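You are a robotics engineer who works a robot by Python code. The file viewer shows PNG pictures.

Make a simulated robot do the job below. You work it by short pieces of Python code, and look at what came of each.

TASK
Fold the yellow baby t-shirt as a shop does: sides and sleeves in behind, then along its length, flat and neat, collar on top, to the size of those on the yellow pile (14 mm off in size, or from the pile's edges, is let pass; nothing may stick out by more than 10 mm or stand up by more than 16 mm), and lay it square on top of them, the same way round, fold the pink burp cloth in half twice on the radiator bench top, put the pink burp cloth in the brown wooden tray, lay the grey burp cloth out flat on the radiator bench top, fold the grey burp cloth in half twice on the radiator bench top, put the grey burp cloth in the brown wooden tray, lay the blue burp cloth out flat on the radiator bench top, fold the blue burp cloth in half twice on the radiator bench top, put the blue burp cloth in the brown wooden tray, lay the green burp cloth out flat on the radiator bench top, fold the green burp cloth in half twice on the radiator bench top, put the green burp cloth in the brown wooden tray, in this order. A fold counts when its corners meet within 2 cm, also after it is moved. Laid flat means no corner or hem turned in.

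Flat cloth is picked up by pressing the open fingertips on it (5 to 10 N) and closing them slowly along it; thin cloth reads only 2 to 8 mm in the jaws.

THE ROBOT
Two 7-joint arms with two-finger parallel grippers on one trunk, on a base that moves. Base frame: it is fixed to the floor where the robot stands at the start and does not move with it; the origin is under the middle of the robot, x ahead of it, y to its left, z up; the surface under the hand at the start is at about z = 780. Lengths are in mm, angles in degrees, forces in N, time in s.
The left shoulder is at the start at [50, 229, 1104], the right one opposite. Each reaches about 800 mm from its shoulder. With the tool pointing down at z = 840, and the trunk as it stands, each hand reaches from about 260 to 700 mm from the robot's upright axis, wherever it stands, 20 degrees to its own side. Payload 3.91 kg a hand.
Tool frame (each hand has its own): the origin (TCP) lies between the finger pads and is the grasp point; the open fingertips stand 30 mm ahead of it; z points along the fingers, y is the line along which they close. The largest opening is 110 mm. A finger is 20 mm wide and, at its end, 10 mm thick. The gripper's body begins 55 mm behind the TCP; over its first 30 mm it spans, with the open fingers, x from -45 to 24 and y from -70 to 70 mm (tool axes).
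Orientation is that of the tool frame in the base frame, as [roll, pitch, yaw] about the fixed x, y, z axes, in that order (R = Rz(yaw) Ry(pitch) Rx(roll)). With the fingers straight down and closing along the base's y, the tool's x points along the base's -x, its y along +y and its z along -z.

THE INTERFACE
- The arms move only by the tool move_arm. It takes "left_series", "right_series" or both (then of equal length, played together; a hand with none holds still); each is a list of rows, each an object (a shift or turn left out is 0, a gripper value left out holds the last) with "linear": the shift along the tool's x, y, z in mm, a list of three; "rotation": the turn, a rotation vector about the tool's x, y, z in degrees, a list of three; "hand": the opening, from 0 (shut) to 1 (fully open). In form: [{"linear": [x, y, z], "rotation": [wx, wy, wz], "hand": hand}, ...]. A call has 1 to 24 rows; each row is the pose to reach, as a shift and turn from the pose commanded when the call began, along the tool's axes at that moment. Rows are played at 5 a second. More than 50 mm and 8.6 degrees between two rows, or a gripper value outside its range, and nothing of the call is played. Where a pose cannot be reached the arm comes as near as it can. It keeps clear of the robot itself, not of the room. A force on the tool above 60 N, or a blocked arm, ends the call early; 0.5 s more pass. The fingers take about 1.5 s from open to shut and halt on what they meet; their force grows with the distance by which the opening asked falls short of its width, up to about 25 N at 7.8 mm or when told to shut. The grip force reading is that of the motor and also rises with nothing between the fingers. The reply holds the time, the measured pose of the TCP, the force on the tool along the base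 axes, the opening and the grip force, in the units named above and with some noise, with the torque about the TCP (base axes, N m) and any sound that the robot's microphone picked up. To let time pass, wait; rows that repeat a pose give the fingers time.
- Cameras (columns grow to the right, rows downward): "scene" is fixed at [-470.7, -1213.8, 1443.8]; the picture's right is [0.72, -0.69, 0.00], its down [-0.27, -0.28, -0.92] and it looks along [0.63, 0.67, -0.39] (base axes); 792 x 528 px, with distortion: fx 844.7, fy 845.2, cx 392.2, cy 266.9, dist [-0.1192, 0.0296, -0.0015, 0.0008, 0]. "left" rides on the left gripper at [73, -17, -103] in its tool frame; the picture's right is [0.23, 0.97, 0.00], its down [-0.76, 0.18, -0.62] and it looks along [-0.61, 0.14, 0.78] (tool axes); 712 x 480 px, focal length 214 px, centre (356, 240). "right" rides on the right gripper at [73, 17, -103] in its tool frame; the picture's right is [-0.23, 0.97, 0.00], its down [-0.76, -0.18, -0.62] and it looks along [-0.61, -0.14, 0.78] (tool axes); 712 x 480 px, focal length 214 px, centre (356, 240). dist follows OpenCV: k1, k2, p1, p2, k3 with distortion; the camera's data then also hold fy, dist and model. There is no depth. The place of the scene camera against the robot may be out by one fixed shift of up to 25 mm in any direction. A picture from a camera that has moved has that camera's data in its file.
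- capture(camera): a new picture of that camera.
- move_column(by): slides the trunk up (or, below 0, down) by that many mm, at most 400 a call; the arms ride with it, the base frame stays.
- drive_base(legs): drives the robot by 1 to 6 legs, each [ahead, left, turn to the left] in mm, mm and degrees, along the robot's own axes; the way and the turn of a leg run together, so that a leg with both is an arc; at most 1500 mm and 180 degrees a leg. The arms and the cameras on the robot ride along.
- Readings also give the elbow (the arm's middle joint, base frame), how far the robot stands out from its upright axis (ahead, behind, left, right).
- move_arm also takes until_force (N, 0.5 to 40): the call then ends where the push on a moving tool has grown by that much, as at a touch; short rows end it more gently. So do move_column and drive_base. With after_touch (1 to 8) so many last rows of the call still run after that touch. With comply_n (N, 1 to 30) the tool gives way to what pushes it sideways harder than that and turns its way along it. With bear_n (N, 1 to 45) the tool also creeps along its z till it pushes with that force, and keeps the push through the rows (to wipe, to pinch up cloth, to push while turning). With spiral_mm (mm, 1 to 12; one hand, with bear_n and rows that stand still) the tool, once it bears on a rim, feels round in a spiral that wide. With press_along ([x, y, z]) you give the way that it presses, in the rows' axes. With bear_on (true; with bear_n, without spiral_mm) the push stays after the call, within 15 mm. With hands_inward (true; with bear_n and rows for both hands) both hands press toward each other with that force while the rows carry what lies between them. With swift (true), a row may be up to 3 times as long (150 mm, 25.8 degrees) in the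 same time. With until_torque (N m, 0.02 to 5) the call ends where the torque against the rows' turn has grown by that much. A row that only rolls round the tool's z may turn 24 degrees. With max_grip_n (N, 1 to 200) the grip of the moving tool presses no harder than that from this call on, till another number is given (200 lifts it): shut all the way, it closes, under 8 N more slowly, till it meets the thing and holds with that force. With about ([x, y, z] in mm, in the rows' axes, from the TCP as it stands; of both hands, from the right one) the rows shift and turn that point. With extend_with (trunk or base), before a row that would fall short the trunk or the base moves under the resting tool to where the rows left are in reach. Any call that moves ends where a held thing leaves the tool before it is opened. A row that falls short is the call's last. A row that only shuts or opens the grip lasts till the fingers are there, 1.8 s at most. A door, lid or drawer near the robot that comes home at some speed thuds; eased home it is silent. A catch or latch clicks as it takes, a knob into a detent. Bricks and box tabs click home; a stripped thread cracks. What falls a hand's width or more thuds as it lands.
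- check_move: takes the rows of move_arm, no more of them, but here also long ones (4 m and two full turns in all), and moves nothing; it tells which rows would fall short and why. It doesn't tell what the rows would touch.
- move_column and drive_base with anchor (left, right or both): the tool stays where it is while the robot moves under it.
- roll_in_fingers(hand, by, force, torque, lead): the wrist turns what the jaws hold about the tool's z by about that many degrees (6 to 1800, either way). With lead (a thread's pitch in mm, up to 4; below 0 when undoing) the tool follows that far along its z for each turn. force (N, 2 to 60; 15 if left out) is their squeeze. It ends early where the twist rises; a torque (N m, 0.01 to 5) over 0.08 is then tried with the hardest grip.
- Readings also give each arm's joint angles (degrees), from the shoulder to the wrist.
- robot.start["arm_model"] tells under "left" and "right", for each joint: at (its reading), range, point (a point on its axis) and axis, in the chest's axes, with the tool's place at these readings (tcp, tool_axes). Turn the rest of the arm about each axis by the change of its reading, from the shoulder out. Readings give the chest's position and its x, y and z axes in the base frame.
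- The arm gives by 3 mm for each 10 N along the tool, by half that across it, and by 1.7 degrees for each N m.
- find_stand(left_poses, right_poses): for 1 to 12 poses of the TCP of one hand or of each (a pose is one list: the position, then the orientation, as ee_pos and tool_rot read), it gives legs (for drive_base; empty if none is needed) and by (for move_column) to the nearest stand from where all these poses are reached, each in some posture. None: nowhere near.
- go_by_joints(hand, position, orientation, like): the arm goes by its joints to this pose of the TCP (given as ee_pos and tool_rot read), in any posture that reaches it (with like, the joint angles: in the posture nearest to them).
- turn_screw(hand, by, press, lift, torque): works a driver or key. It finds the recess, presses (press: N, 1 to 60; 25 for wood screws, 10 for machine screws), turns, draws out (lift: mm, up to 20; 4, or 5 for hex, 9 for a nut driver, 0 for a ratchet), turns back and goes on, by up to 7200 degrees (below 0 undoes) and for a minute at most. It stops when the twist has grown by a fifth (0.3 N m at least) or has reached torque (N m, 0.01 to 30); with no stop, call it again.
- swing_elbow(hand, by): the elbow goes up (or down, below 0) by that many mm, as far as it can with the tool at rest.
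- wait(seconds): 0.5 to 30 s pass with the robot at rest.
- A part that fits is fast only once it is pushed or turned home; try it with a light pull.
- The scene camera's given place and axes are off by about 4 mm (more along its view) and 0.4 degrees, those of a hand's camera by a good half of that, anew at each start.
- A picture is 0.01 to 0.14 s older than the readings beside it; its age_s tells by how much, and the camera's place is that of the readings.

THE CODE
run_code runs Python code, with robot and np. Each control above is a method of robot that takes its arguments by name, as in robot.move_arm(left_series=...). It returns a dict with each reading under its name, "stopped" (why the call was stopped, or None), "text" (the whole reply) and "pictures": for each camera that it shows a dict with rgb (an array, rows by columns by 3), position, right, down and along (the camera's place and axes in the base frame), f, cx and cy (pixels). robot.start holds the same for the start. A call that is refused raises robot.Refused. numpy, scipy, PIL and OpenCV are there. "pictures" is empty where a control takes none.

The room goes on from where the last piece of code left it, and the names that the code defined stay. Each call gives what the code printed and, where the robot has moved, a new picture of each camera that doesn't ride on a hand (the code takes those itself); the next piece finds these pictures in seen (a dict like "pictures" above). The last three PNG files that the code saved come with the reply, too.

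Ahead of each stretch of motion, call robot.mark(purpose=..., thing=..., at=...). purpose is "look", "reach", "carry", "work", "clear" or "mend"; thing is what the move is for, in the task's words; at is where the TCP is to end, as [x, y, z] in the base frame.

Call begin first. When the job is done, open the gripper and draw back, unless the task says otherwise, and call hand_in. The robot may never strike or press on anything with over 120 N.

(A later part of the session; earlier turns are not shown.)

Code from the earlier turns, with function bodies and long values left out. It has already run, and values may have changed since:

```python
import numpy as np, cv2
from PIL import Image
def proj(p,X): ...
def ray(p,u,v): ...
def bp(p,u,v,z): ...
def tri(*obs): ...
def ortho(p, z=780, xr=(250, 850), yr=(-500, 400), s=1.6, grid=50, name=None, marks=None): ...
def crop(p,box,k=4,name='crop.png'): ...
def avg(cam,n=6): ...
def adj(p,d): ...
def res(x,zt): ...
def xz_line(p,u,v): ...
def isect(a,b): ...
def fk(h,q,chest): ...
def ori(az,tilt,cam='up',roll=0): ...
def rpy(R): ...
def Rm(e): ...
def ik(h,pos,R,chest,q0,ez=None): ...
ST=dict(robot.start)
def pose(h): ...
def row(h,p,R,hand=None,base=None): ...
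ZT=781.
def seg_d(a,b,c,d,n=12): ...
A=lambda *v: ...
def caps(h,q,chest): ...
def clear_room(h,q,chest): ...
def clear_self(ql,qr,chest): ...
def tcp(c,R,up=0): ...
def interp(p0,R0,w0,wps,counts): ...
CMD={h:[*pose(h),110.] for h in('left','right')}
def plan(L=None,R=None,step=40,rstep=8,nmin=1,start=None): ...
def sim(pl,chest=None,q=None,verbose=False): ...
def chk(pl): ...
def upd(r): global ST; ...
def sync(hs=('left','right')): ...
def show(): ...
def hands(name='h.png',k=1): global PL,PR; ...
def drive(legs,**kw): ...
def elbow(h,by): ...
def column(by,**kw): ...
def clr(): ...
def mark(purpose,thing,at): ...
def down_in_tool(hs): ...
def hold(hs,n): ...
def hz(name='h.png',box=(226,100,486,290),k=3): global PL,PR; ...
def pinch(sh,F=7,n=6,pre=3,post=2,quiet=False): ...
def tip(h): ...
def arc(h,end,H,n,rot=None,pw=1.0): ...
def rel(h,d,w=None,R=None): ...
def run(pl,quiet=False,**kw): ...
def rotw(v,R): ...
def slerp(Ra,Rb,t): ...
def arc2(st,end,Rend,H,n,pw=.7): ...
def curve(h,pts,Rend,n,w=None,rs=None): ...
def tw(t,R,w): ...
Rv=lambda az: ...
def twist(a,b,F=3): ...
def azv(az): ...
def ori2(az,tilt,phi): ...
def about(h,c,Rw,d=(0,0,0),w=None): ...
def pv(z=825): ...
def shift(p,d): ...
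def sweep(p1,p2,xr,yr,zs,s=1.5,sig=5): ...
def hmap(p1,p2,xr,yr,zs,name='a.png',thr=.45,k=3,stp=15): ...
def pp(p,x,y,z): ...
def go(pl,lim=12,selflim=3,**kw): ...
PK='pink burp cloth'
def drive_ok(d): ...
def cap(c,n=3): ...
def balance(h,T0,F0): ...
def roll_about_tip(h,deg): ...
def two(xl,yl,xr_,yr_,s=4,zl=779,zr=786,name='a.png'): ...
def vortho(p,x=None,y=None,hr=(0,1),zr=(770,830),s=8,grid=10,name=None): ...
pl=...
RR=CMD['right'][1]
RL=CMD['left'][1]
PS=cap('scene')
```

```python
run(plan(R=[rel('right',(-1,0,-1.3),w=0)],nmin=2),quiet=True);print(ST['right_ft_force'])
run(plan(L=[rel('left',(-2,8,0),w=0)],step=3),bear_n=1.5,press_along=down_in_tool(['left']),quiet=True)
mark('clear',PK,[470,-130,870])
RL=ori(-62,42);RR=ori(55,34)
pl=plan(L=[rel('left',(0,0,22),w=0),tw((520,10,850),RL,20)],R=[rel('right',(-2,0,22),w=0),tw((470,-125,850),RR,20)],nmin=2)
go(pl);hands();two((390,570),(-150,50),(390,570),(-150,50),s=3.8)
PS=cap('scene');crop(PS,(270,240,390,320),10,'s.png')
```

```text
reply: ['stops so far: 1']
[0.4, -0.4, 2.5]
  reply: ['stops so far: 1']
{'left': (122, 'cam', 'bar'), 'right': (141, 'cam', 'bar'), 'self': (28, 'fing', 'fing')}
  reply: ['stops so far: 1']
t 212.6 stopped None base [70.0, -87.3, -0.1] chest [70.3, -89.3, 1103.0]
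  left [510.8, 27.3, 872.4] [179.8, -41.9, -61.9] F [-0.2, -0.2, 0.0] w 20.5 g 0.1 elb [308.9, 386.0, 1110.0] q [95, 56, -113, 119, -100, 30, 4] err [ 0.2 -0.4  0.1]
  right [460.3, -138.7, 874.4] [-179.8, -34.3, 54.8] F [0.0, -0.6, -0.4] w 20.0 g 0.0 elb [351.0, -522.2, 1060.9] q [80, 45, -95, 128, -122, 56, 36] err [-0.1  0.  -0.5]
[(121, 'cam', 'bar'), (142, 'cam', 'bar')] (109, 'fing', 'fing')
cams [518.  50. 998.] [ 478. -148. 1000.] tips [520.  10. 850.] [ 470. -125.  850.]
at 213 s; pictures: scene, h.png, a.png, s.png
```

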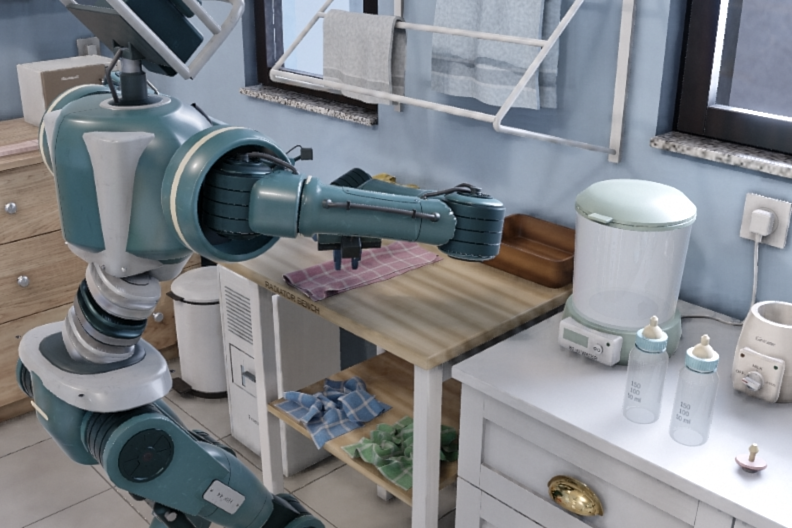

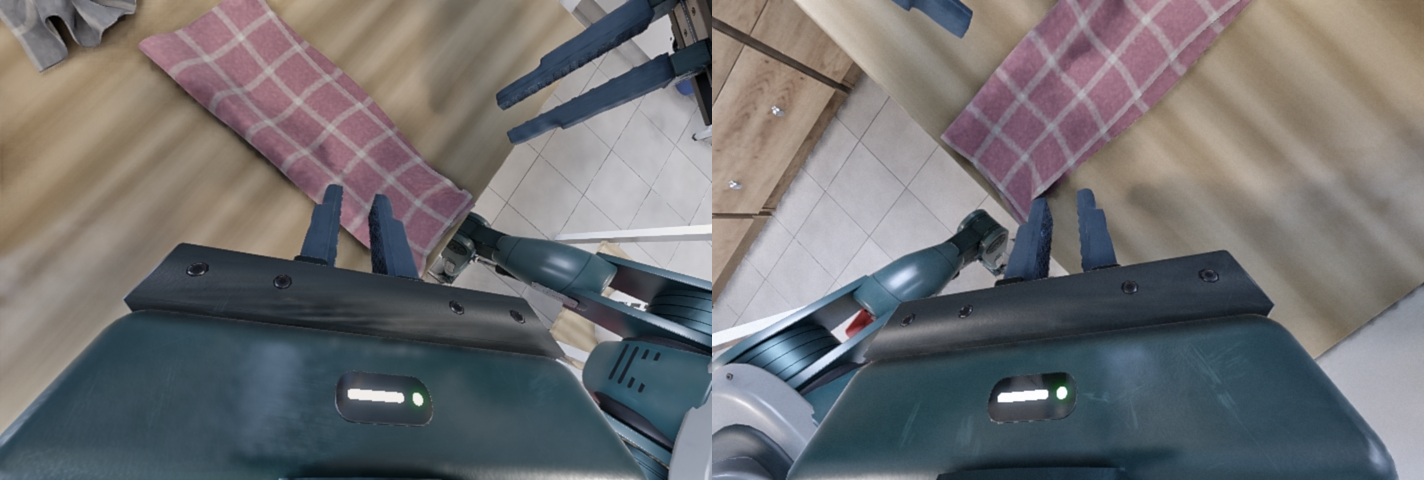

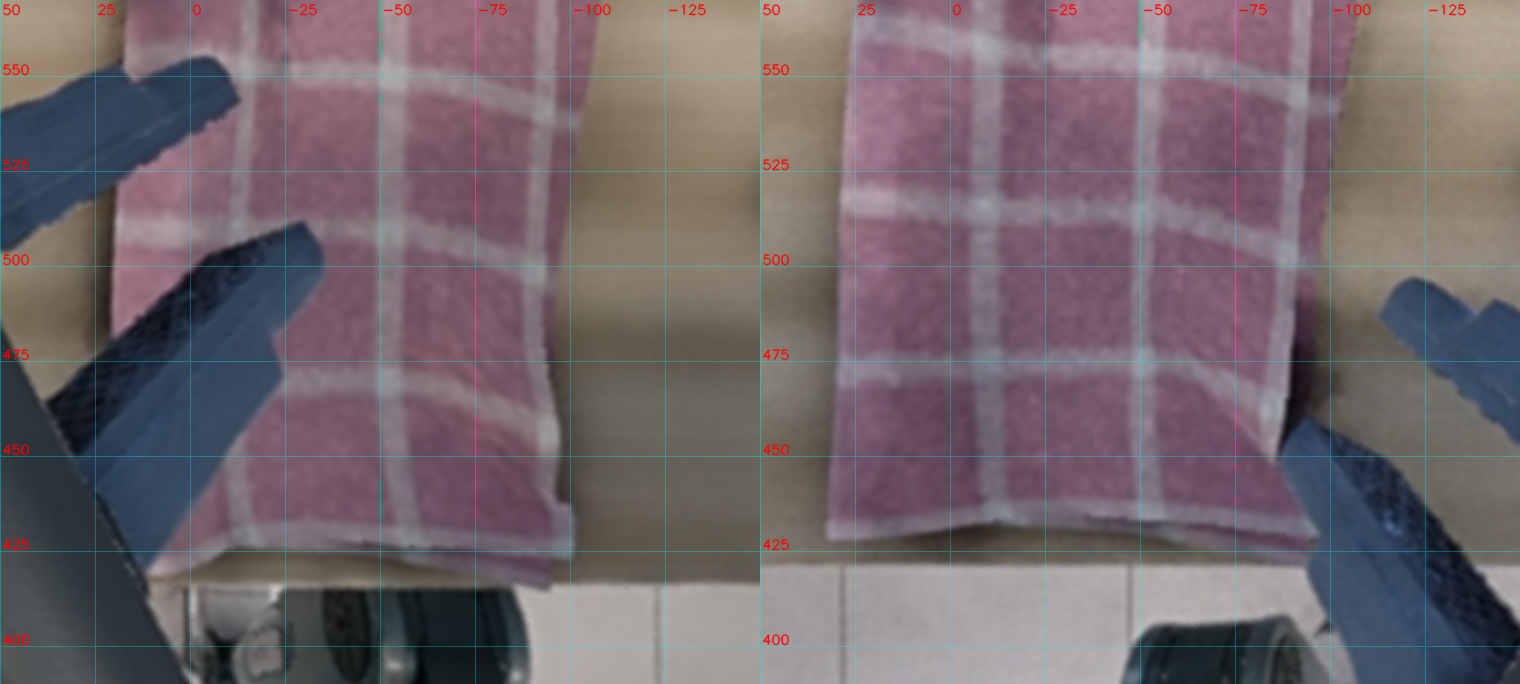

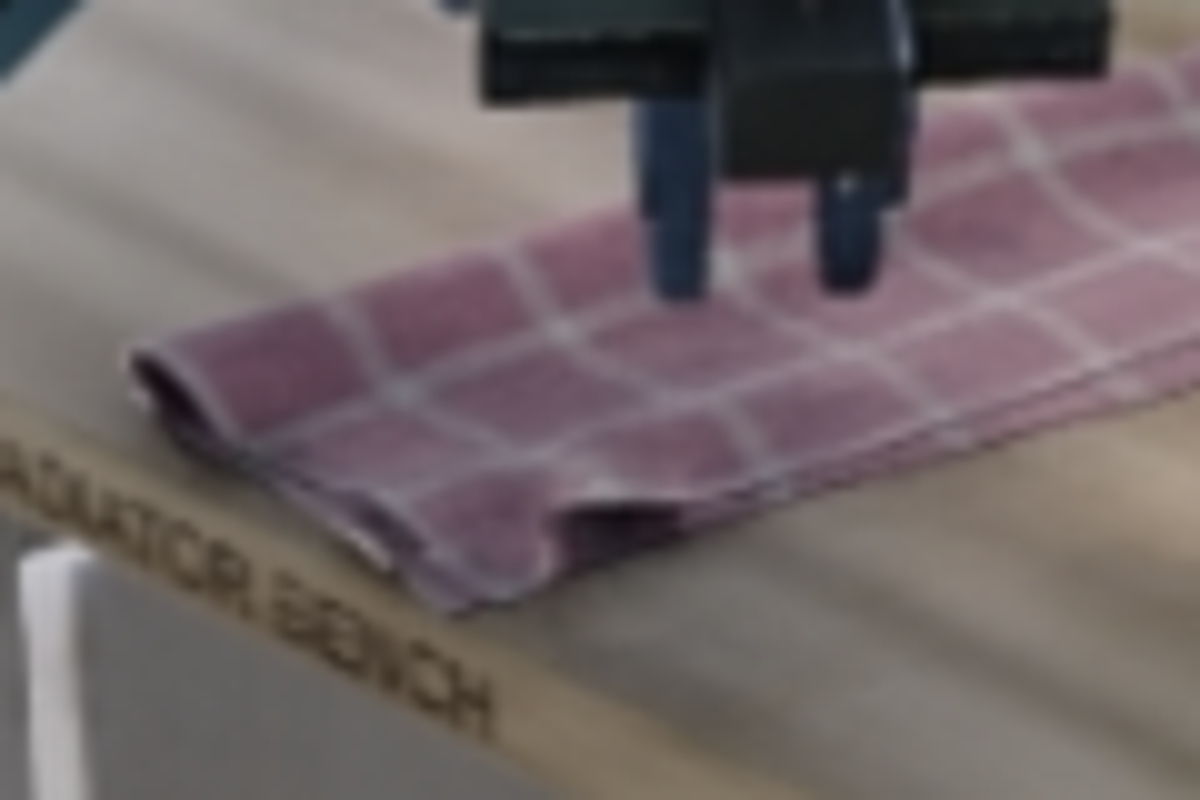

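```python
RL=ori(-60,35);RR=ori(60,32)
mark('reach',PK,tcp((749,2),RL,0))
pl=plan(L=[(tcp((742,2),RL,38),RL,30)],R=[(tcp((735,-107),RR,42),RR,30)])
go(pl);hands();two((680,810),(-150,50),(680,810),(-150,50),s=3.8)
```

```text
{'left': (45, 'wrist', 'towel2'), 'right': (57, 'fore', 'bar'), 'self': (63, 'fing', 'fing')}
  reply: ['stops so far: 1']
t 214.6 stopped None base [70.0, -87.3, -0.1] chest [70.2, -89.3, 1102.9]
  left [736.5, 10.4, 847.7] [179.7, -35.0, -59.9] F [-0.4, 0.6, 0.0] w 28.8 g 0.0 elb [415.0, 229.2, 1063.0] q [83, 20, -97, 49, -66, 50, -42] err [-0.2 -0.8 -0.5]
  right [729.5, -113.9, 852.3] [179.8, -32.1, 60.1] F [-0.2, -0.9, -0.5] w 30.5 g 0.2 elb [423.1, -356.0, 1045.1] q [79, 11, -85, 46, -85, 56, -30] err [-0.9  1.  -0.4]
[(45, 'wrist', 'towel2'), (57, 'fore', 'bar')] (62, 'fing', 'fing')
cams [751.  21. 974.] [ 750. -117.  978.] tips [745.3  -3.7 823.6] [ 738.4 -101.1  827.2]
at 215 s; pictures: scene, h.png, a.png
```

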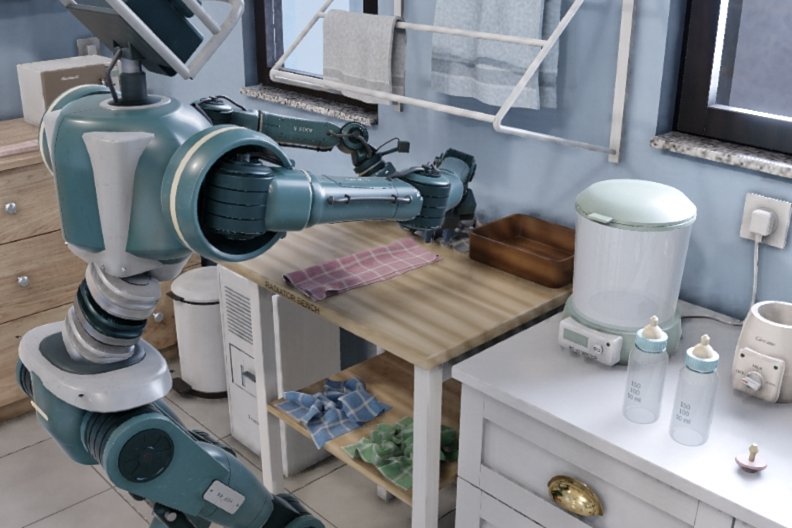

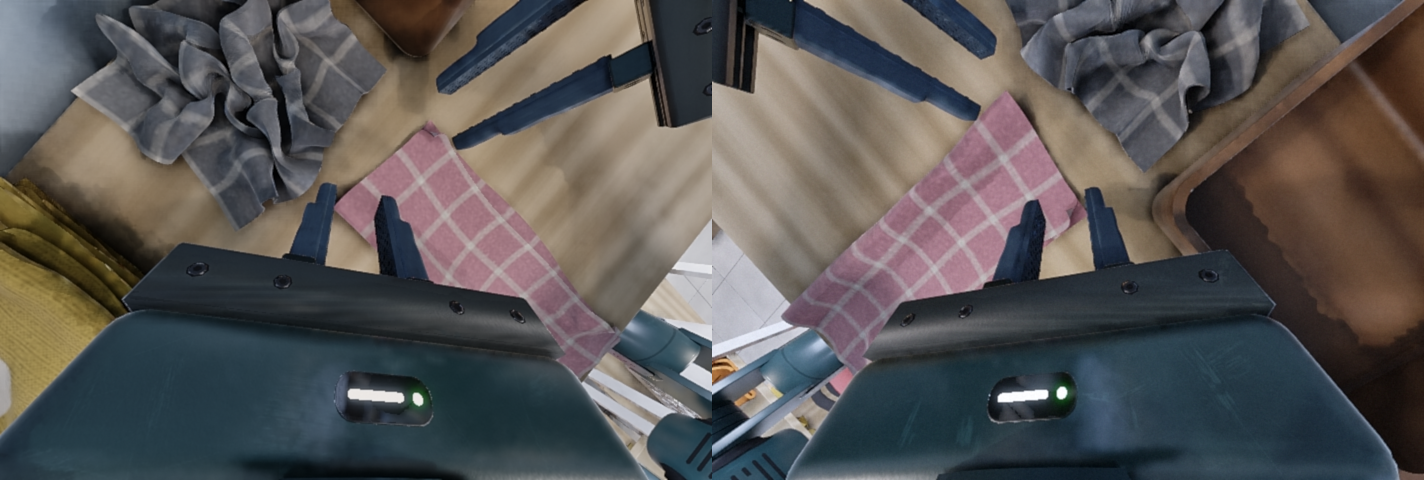

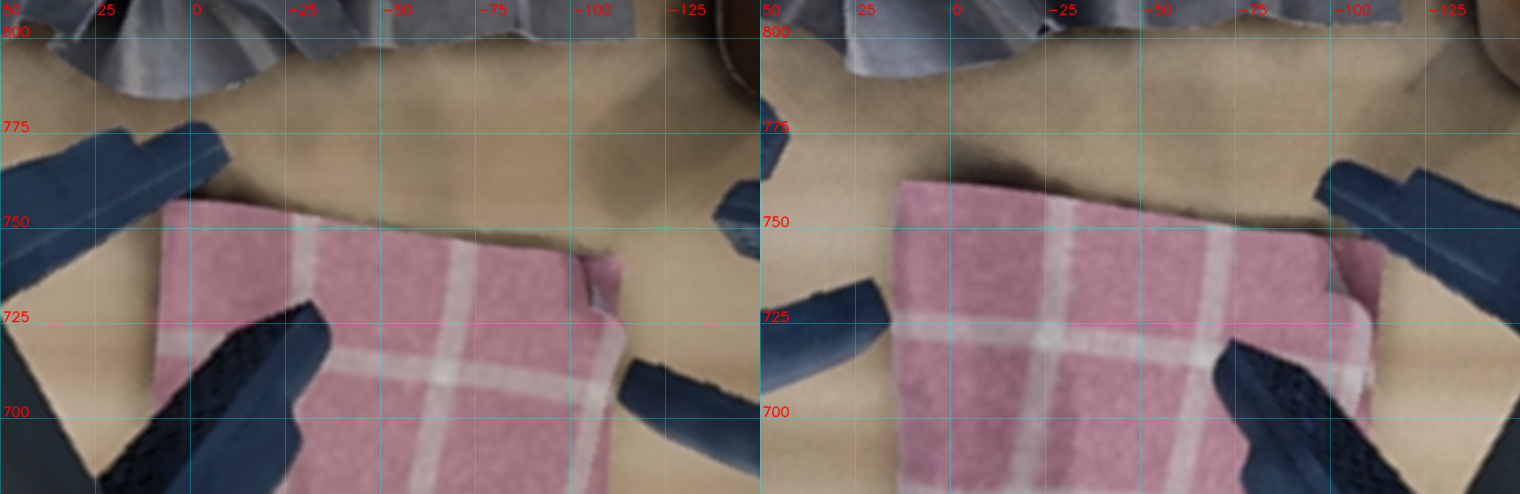

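```python
PL=cap('left',10);PR=cap('right',10);PS=cap('scene',10)
def zoom3(P,ps=None,r=28,S=500,name='a.png'):
    ims=[]
    for p in (ps or (PL,PR,PS)):
        o=np.asarray(p['position'],float);d=np.asarray(P,float)-o;d/=np.linalg.norm(d)
        up=A(0,0,1) if abs(d[2])<.8 else A(1,0,0)
        rt=np.cross(d,up);rt/=np.linalg.norm(rt);dn=np.cross(d,rt)
        g=(np.arange(S)+.5-S/2)/S*2*r;U,V=np.meshgrid(g,g)
        uv=proj(p,np.asarray(P,float)+U[...,None]*rt+V[...,None]*dn).astype(np.float32)
        im=cv2.remap(np.ascontiguousarray(p['rgb']),uv[...,0],uv[...,1],cv2.INTER_LANCZOS4).astype(np.float32)
        lo,hi=np.percentile(im,.5),np.percentile(im,99.5);ims.append(np.clip((im-lo)/(hi-lo)*255,0,255).astype(np.uint8))
    Image.fromarray(np.hstack(ims)).save(name)
zoom3((738,-104,785))
```

```text
at 215 s; pictures: a.png
```

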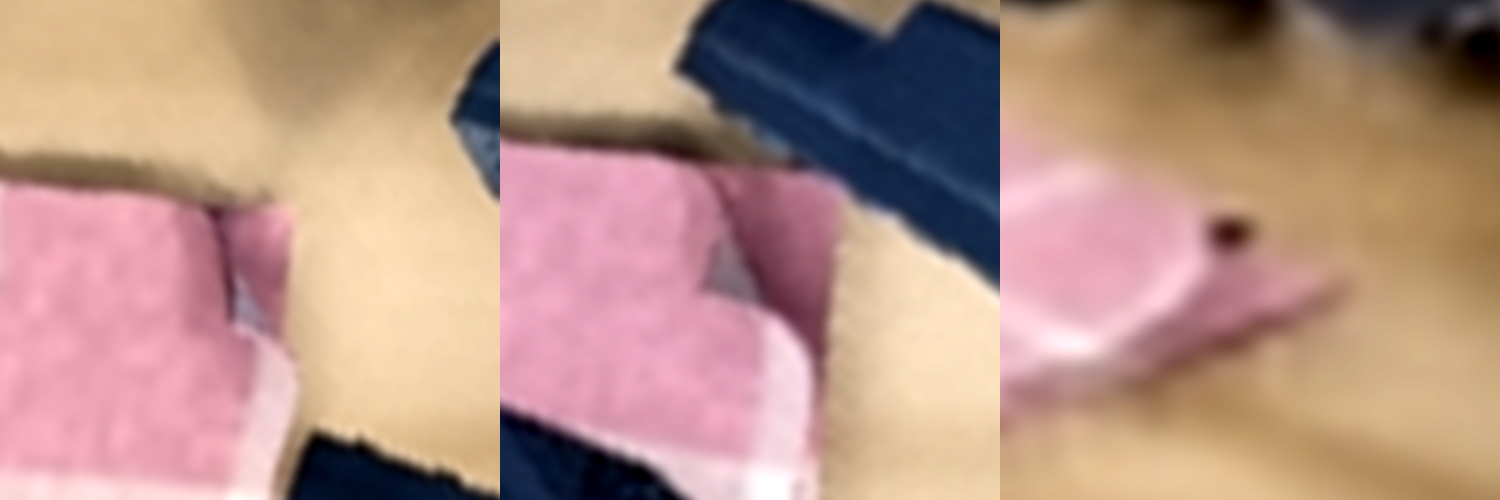

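```python
RL=CMD['left'][1];RR=CMD['right'][1]
mark('reach',PK,tcp((747.4,-4.5),RL,0))
pl=plan(L=[(tcp((747.6,-4.5),RL,20),RL,30),(tcp((747.6,-4.5),RL,3),RL,30)],R=[(tcp((739.6,-82.5),RR,24),RR,30),(tcp((739.6,-82.5),RR,9),RR,30)],step=12)
go(pl,quiet=True)
pinch({'left':-13*azv(30),'right':-13*azv(-30)},F=7,pre=4)
hz()
```

```text
{'left': (50, 'wrist', 'towel2'), 'right': (61, 'fore', 'bar'), 'self': (32, 'fing', 'fing')}
  reply: ['stops so far: 1']
  reply: ['stops so far: 1']
t 223.5 stopped None base [70.0, -87.3, -0.1] chest [69.0, -89.4, 1103.1]
  left [732.2, -3.0, 805.5] [-179.9, -35.5, -59.9] F [0.1, -0.1, 8.5] w 3.0 g 10.3 elb [414.1, 214.9, 1038.0] q [78, 18, -96, 46, -67, 46, -44] err [0. 0. 0.]
  right [724.0, -83.6, 815.9] [-180.0, -32.7, 59.9] F [1.4, -0.5, 6.0] w 2.5 g 15.7 elb [421.0, -326.9, 1025.8] q [75, 5, -85, 40, -86, 52, -31] err [0. 0. 0.]
[(88, 'wrist', 'towel2'), (87, 'fore', 'bar')] (19, 'fing', 'fing')
left contact z 776.4
right contact z 786.3
at 224 s; pictures: scene, h.png
```

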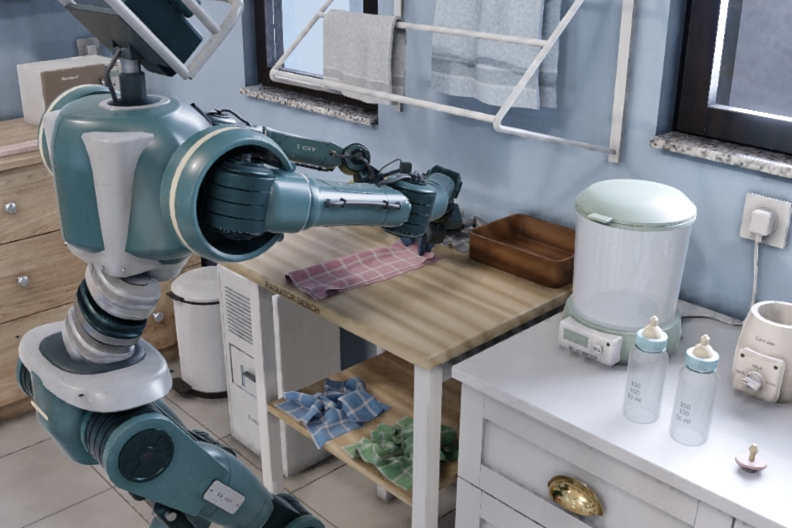

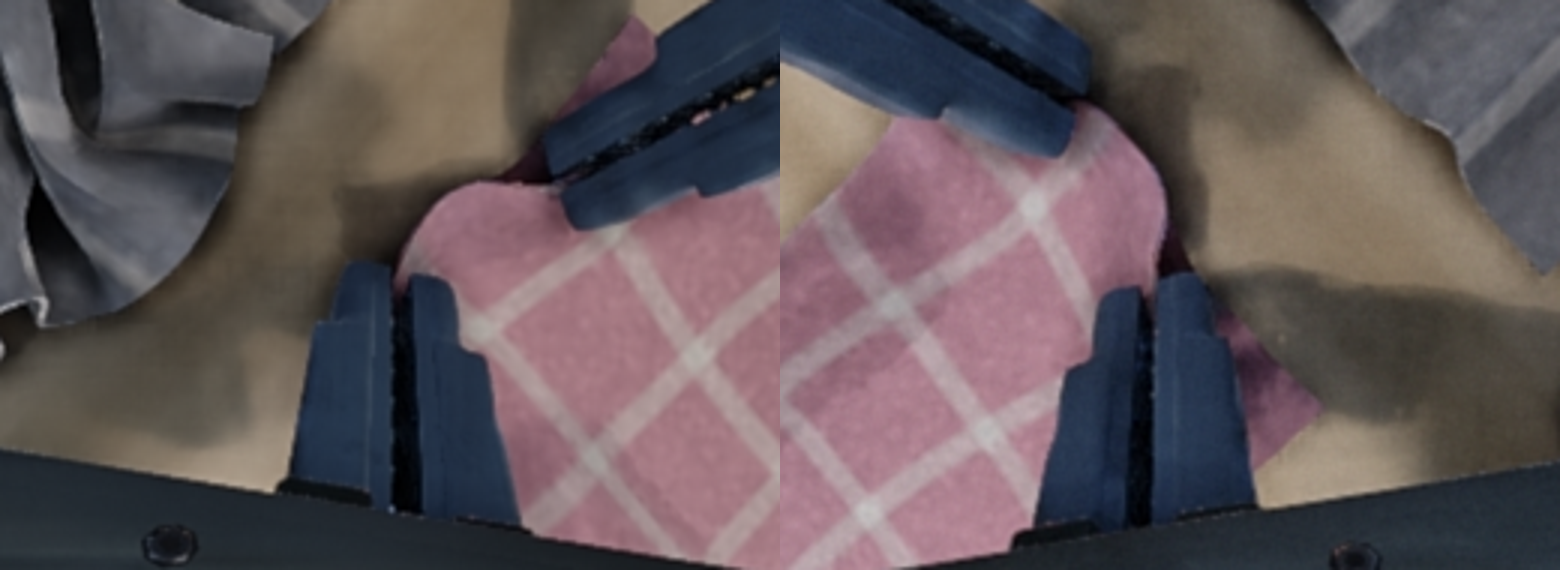

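```python
mark('work',PK,CMD['right'][0]+A(8,0,28))
go(plan(L=[rel('left',(6,4,24),w=0)],R=[rel('right',(6,-4,24),w=0)],nmin=3))
hz();PS=cap('scene',6);zoom3((735,-85,800),r=50)
```

```text
{'left': (63, 'wrist', 'towel2'), 'right': (67, 'fore', 'bar'), 'self': (21, 'fing', 'fing')}
  reply: ['stops so far: 1']
t 224.5 stopped None base [70.0, -87.3, -0.1] chest [70.0, -89.3, 1102.8]
  left [737.1, -0.0, 824.8] [179.7, -35.1, -59.8] F [-0.8, -2.3, -0.1] w 3.0 g 10.4 elb [416.1, 216.0, 1049.0] q [80, 18, -96, 46, -67, 49, -43] err [0. 0. 0.]
  right [729.2, -87.0, 834.8] [-179.7, -32.2, 59.8] F [0.2, 1.4, -0.5] w 2.5 g 14.8 elb [423.9, -328.0, 1035.9] q [77, 6, -85, 40, -85, 54, -32] err [0. 0. 0.]
[(67, 'wrist', 'towel2'), (70, 'fore', 'bar')] (25, 'fing', 'fing')
at 225 s; pictures: scene, h.png, a.png
```

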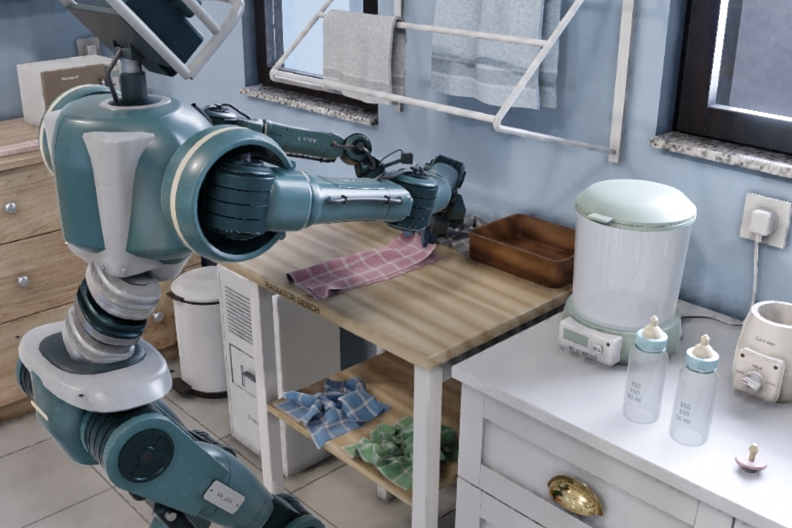

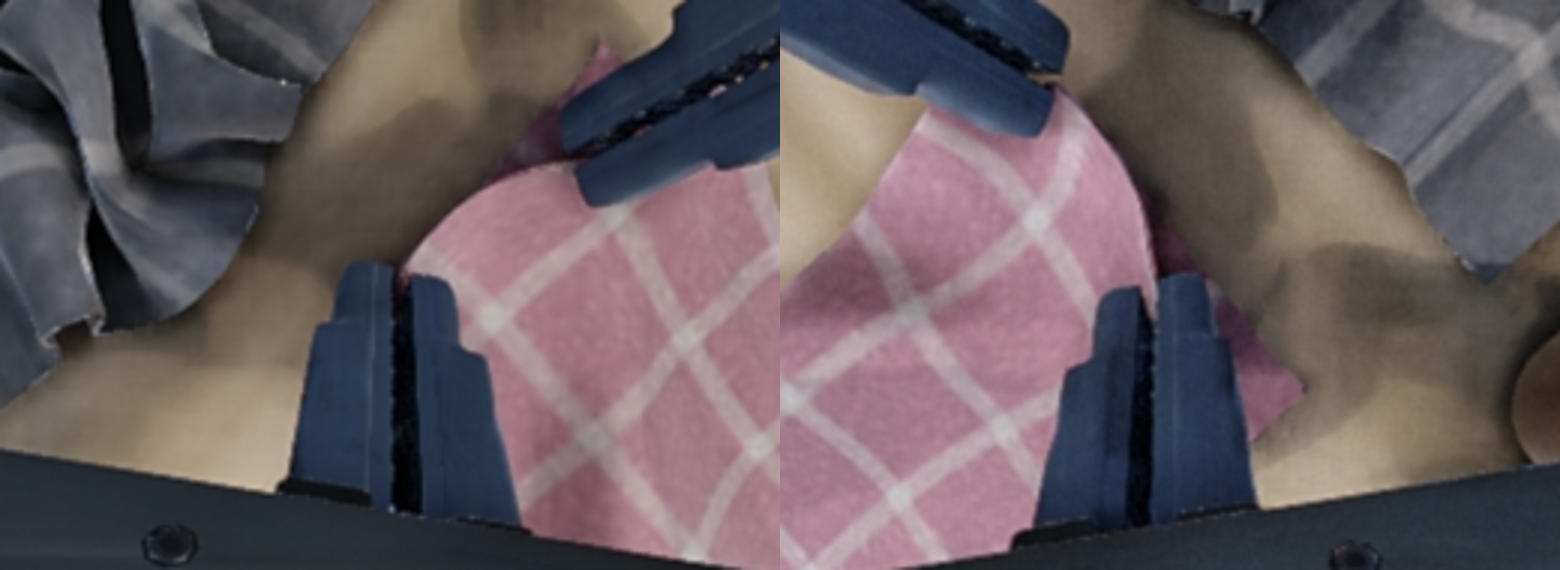

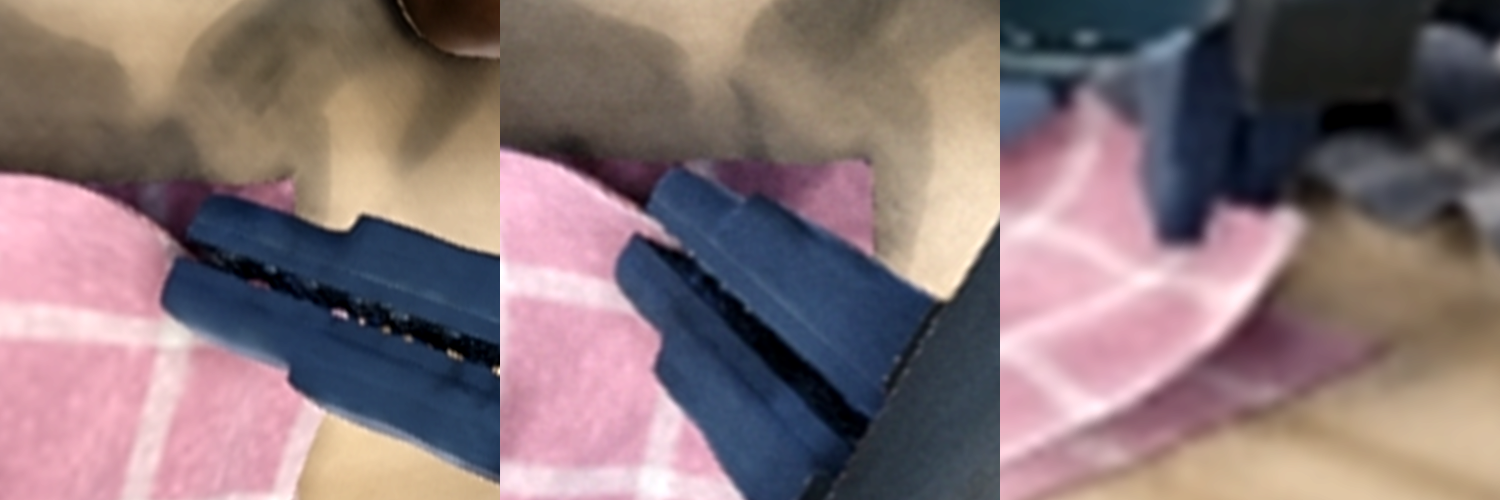

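```python
mark('mend',PK,tcp((740,-100),CMD['right'][1],10))
go(plan(L=[rel('left',(-3,-3,-17),w=0)],R=[rel('right',(-3,3,-14),w=0)],nmin=3),quiet=True)
RR=ori2(60,32,8)
p0=CMD['right'][0]
pl=plan(R=[(p0+14*azv(-30),CMD['right'][1],30),(p0+14*azv(-30)+A(0,-2,12),CMD['right'][1],32),(tcp((738,-106),RR,24),RR,32)],nmin=3)
go(pl);hands();two((680,790),(-150,20),(680,790),(-150,20),s=4.4);PS=cap('scene',6);zoom3((738,-100,785),r=40,name='s.png')
```

```text
{'left': (72, 'wrist', 'towel2'), 'right': (74, 'fore', 'bar'), 'self': (20, 'fing', 'fing')}
  reply: ['stops so far: 1']
{'right': (69, 'fore', 'bar'), 'self': (23, 'fing', 'fing')}
  reply: ['stops so far: 1']
t 227.9 stopped None base [70.0, -87.2, -0.1] chest [70.1, -89.4, 1102.8]
  left [734.4, -1.9, 807.5] [179.8, -35.0, -59.8] F [-0.3, -0.1, 0.5] w 2.5 g 9.0 elb [415.0, 213.1, 1039.0] q [78, 17, -96, 45, -67, 47, -44] err [ 0.3  1.1 -0.3]
  right [737.4, -116.7, 834.4] [-171.2, -31.5, 55.3] F [-0.3, -0.4, -0.6] w 32.8 g 0.0 elb [424.1, -311.0, 1037.0] q [77, 2, -79, 25, -78, 63, -43] err [ 0.4 -0.7  0. ]
[(83, 'wrist', 'towel2'), (69, 'fore', 'bar')] (55, 'fing', 'fing')
cams [749.   8. 934.] [ 772. -128.  956.] tips [742.6 -18.  783.3] [ 741.9 -100.4  809.2]
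at 228 s; pictures: scene, h.png, a.png, s.png
```

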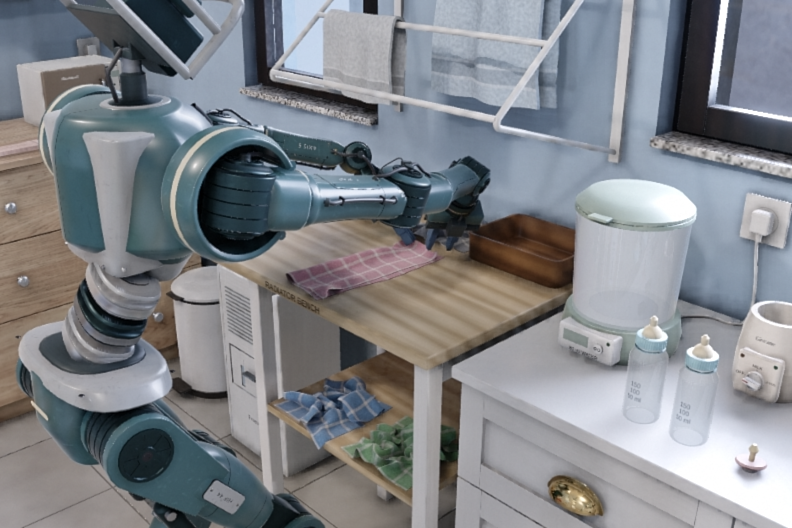

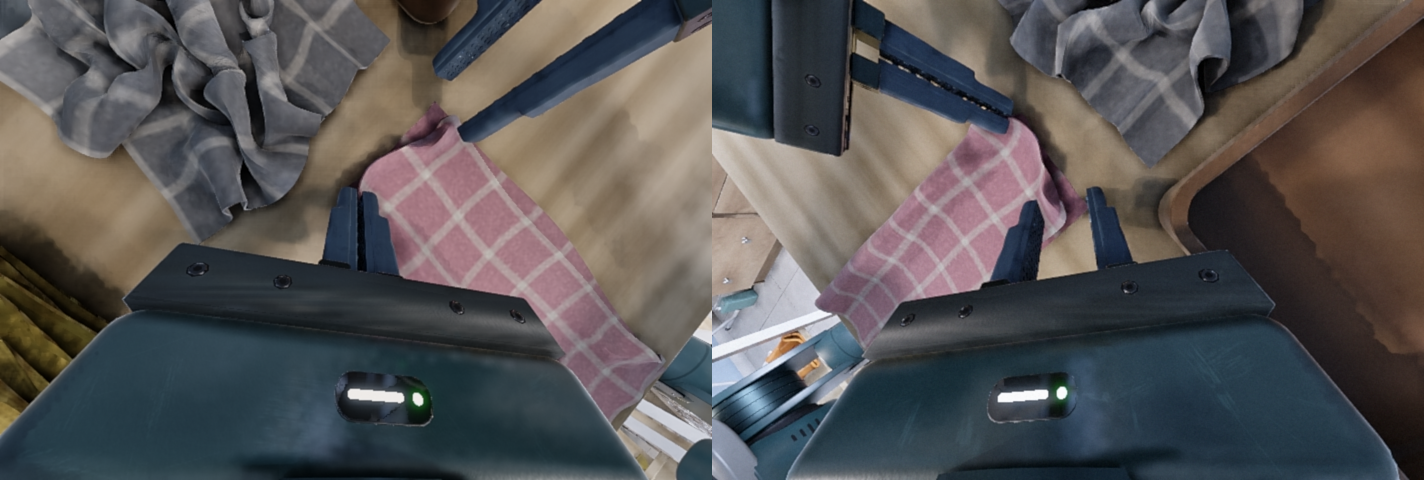

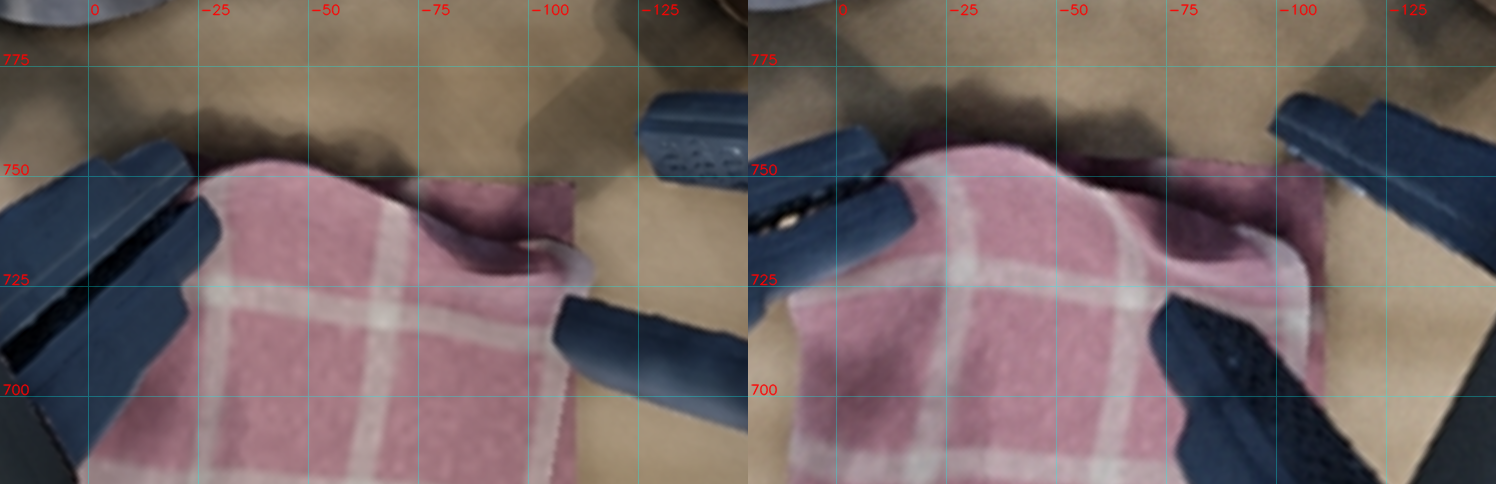

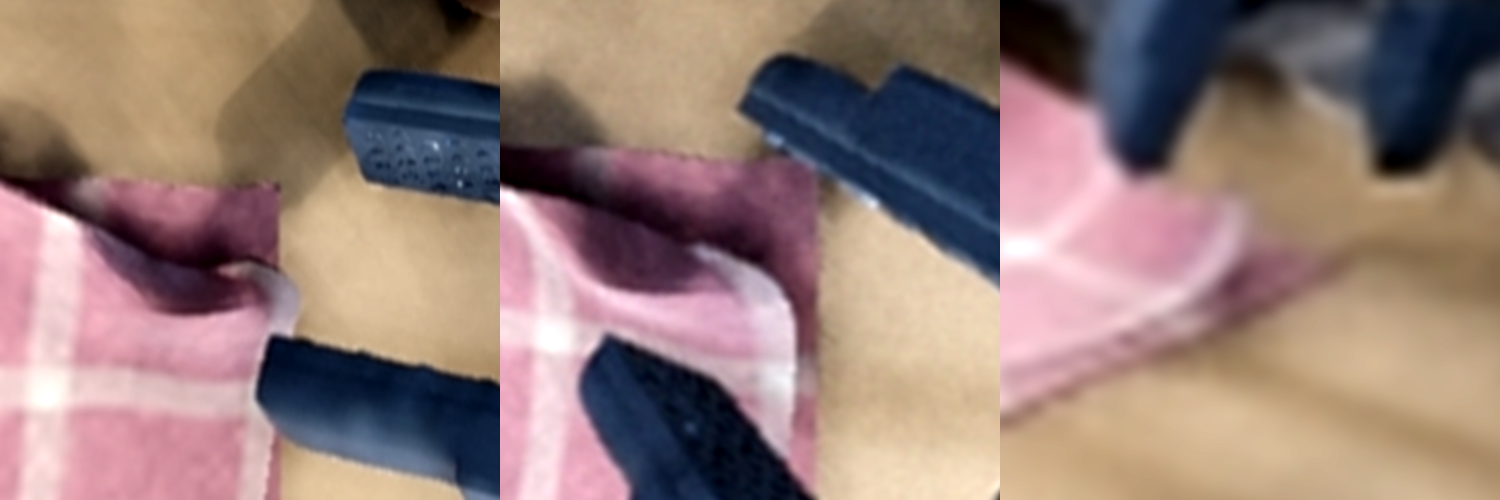

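```python
RR=ori(58,32);u=azv(-32)
I=A(715,-79,0)   # inner pad
def at(w,up,d=(0,0,0)): return (tcp((I+u*w/2)[:2],RR,up)+np.asarray(d,float),RR,w)
mark('mend',PK,at(44,6)[0])
go(plan(R=[at(38,20),at(38,13),at(23,13),at(23,8)],step=6,nmin=2),quiet=True)
pl={'right':[at(23,8)]*4+[at(23+i*3.6,8,(0,-i*.7,0)) for i in range(1,7)]+[at(44.6,8,(0,-4.2,0))]}
run(pl,bear_n=4,press_along=down_in_tool(['right']))
print('contact z',pose('right')[0][2]-tcp((0,0),RR)[2]+ZT)
go(plan(R=[rel('right',(2,-4,20),w=44)],nmin=2),quiet=True)
hands();two((680,790),(-150,20),(680,790),(-150,20),s=4.4);PS=cap('scene',6);zoom3((738,-100,785),r=40,name='s.png')
```

```text
{'right': (70, 'fore', 'bar'), 'self': (31, 'fing', 'fing')}
  reply: ['stops so far: 1']
  reply: ['stops so far: 1']
t 232.8 stopped None base [70.0, -87.3, -0.1] chest [69.8, -89.2, 1102.8]
  left [734.2, -1.9, 807.6] [179.8, -35.0, -59.8] F [-0.5, -0.5, 0.3] w 2.5 g 9.9 elb [415.0, 213.1, 1039.0] q [78, 17, -96, 45, -67, 47, -44] err [ 0.1  1.1 -0.2]
  right [729.3, -102.9, 816.2] [-179.9, -31.9, 57.9] F [-0.3, 1.0, 3.6] w 44.5 g 0.3 elb [420.9, -338.9, 1026.8] q [76, 7, -85, 41, -86, 52, -30] err [0. 0. 0.]
[(83, 'wrist', 'towel2'), (85, 'fore', 'bar')] (39, 'fing', 'fing')
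contact z 786.5192030014416
{'right': (69, 'fore', 'bar'), 'self': (43, 'fing', 'fing')}
  reply: ['stops so far: 1']
cams [749.   8. 934.] [ 753. -111.  960.] tips [742.6 -18.  783.3] [739.7 -93.4 810.7]
at 234 s; pictures: scene, h.png, a.png, s.png
```

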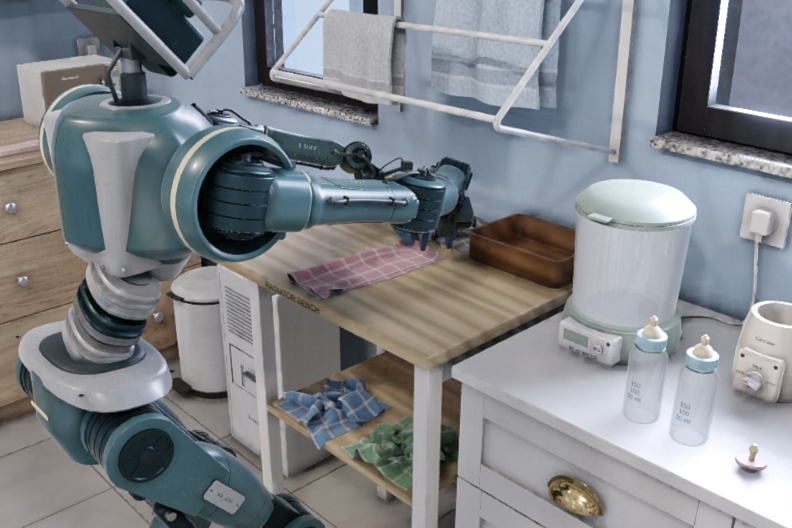

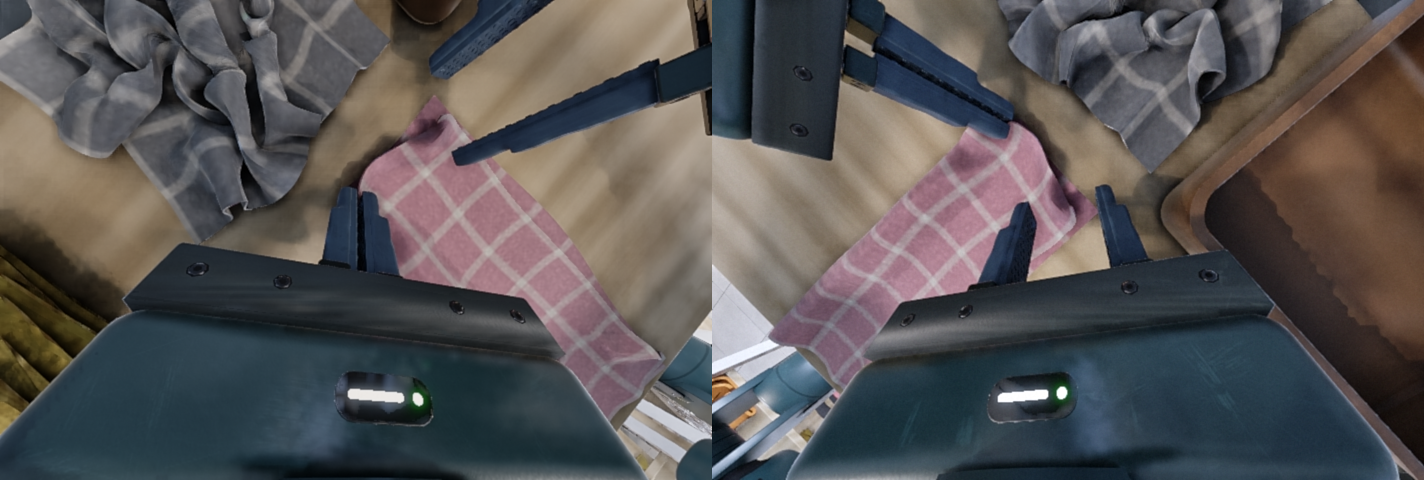

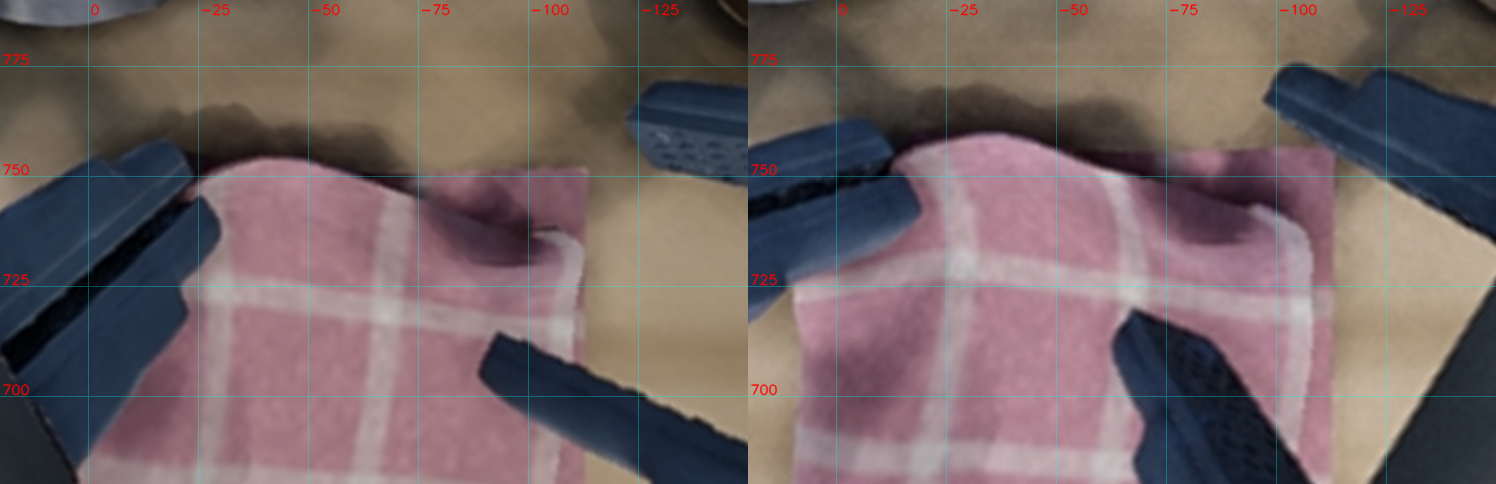

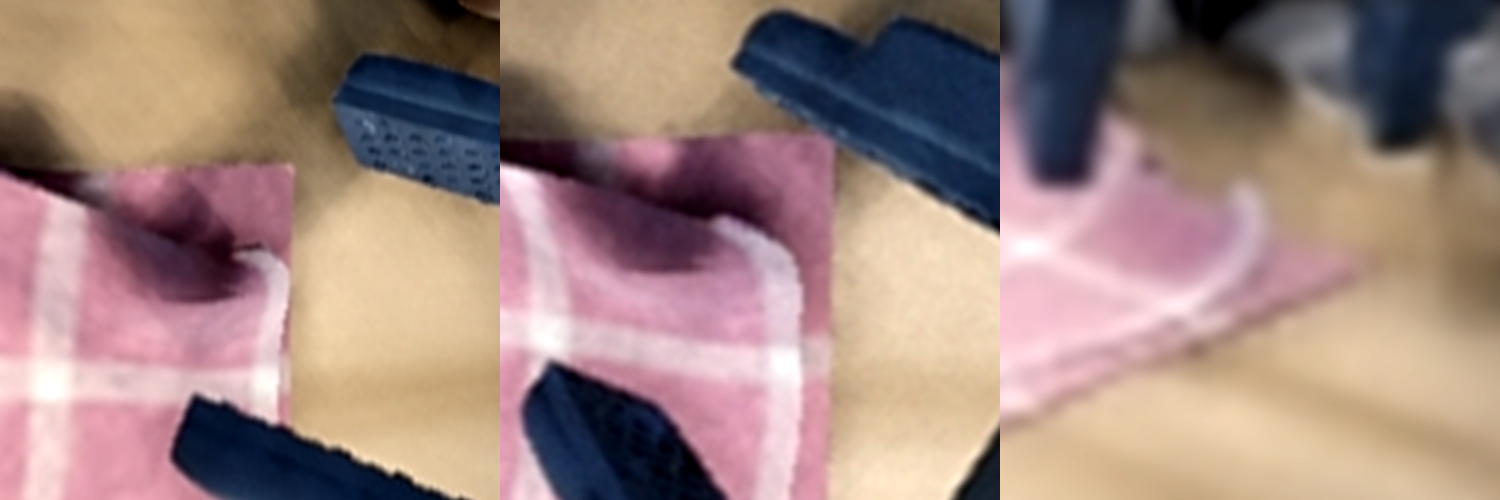

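```python
def z3px(P,k,u,v,r=40,S=500,ps=None):
    p=(ps or (PL,PR,PS))[k];o=np.asarray(p['position'],float);d=np.asarray(P,float)-o;d/=np.linalg.norm(d)
    up=A(0,0,1) if abs(d[2])<.8 else A(1,0,0)
    rt=np.cross(d,up);rt/=np.linalg.norm(rt);dn=np.cross(d,rt)
    return (p,*proj(p,np.asarray(P,float)+(u-k*S-S/2)/S*2*r*rt+(v-S/2)/S*2*r*dn))
P0=(738,-100,785)
f=lambda k,u,v:z3px(P0,k,u,v)
print('bottom corner',tri(f(0,292,165),f(1,833,133)),tri(f(0,292,165),f(2,1368,262)),tri(f(1,833,133),f(2,1368,262)))
print('top corner',tri(f(0,235,252),f(1,715,214)),tri(f(0,235,252),f(2,1238,183)),tri(f(1,715,214),f(2,1238,183)))
print('line1 hem',tri(f(0,265,385),f(1,785,352)),tri(f(1,785,352),f(2,1185,305)))
print('line2 end',tri(f(0,68,200),f(1,515,165)),tri(f(1,515,165),f(2,1125,150)))
print('cross',tri(f(0,50,375),f(1,548,330)),tri(f(1,548,330),f(2,1025,248)))
print(ST['right_wrist_torque'],ST['right_ft_force'])
```

```text
bottom corner (array([ 754.2, -113.2,  779.1]), [2.5, 2.5]) (array([ 752.2, -111.8,  781.6]), [0.7, 0.7]) (array([ 755.5, -111.9,  781.1]), [1.7, 1.7])
top corner (array([741. , -94.6, 788.4]), [2.9, 2.9]) (array([739.9, -93. , 793.2]), [2.1, 2.1]) (array([743.3, -94.2, 793.2]), [1.3, 1.3])
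line1 hem (array([ 718.1, -105.4,  781.5]), [2.8, 2.8]) (array([ 720.1, -104.5,  781.9]), [1.4, 1.4])
line2 end (array([749. , -64.1, 792.3]), [2.6, 2.6]) (array([750.8, -61.8, 787.9]), [1.3, 1.3])
cross (array([722.5, -66.1, 781.9]), [1.7, 1.7]) (array([723.4, -65. , 779.7]), [0.8, 0.8])
[0.08, -0.05, 0.0] [-0.2, -0.4, -0.4]
at 234 s; pictures: none, as the robot has not moved
```

```python
RR=ori2(58,32,5.5);u=azv(-32);c=A(730.5,-91.5,0)+17.5*u
T0=np.array(ST['right_wrist_torque']);F0=np.array(ST['right_ft_force'])
mark('reach',PK,tcp(c[:2],RR,6))
go(plan(R=[(tcp(c[:2],RR,20),RR,35),(tcp(c[:2],RR,9),RR,35)],step=8,nmin=2),quiet=True)
run(hold(['right'],4),bear_n=7,press_along=down_in_tool(['right']),bear_on=True)
balance('right',T0,F0);hz()
```

```text
{'right': (70, 'fore', 'bar'), 'self': (46, 'fing', 'fing')}
  reply: ['stops so far: 1']
  reply: ['stops so far: 1']
t 236.0 stopped None base [70.0, -87.3, -0.1] chest [69.0, -89.5, 1103.0]
  left [734.0, -1.6, 808.0] [179.9, -35.0, -59.9] F [-0.3, 0.0, 0.5] w 2.5 g 9.4 elb [415.1, 213.1, 1039.1] q [78, 17, -96, 45, -67, 47, -44] err [-0.1  1.4  0.2]
  right [742.8, -111.2, 816.2] [-174.4, -31.9, 55.0] F [-4.6, -2.8, 8.6] w 34.8 g 0.1 elb [421.0, -296.9, 1030.0] q [76, 0, -80, 22, -79, 58, -44] err [0. 0. 0.]
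[(84, 'wrist', 'towel2'), (82, 'fore', 'bar')] (47, 'fing', 'fing')
right F [-4.4 -2.4  9. ] load offset along tool y 20.9 tool y [ 0.84 -0.53 -0.08]
at 236 s; pictures: scene, h.png
```

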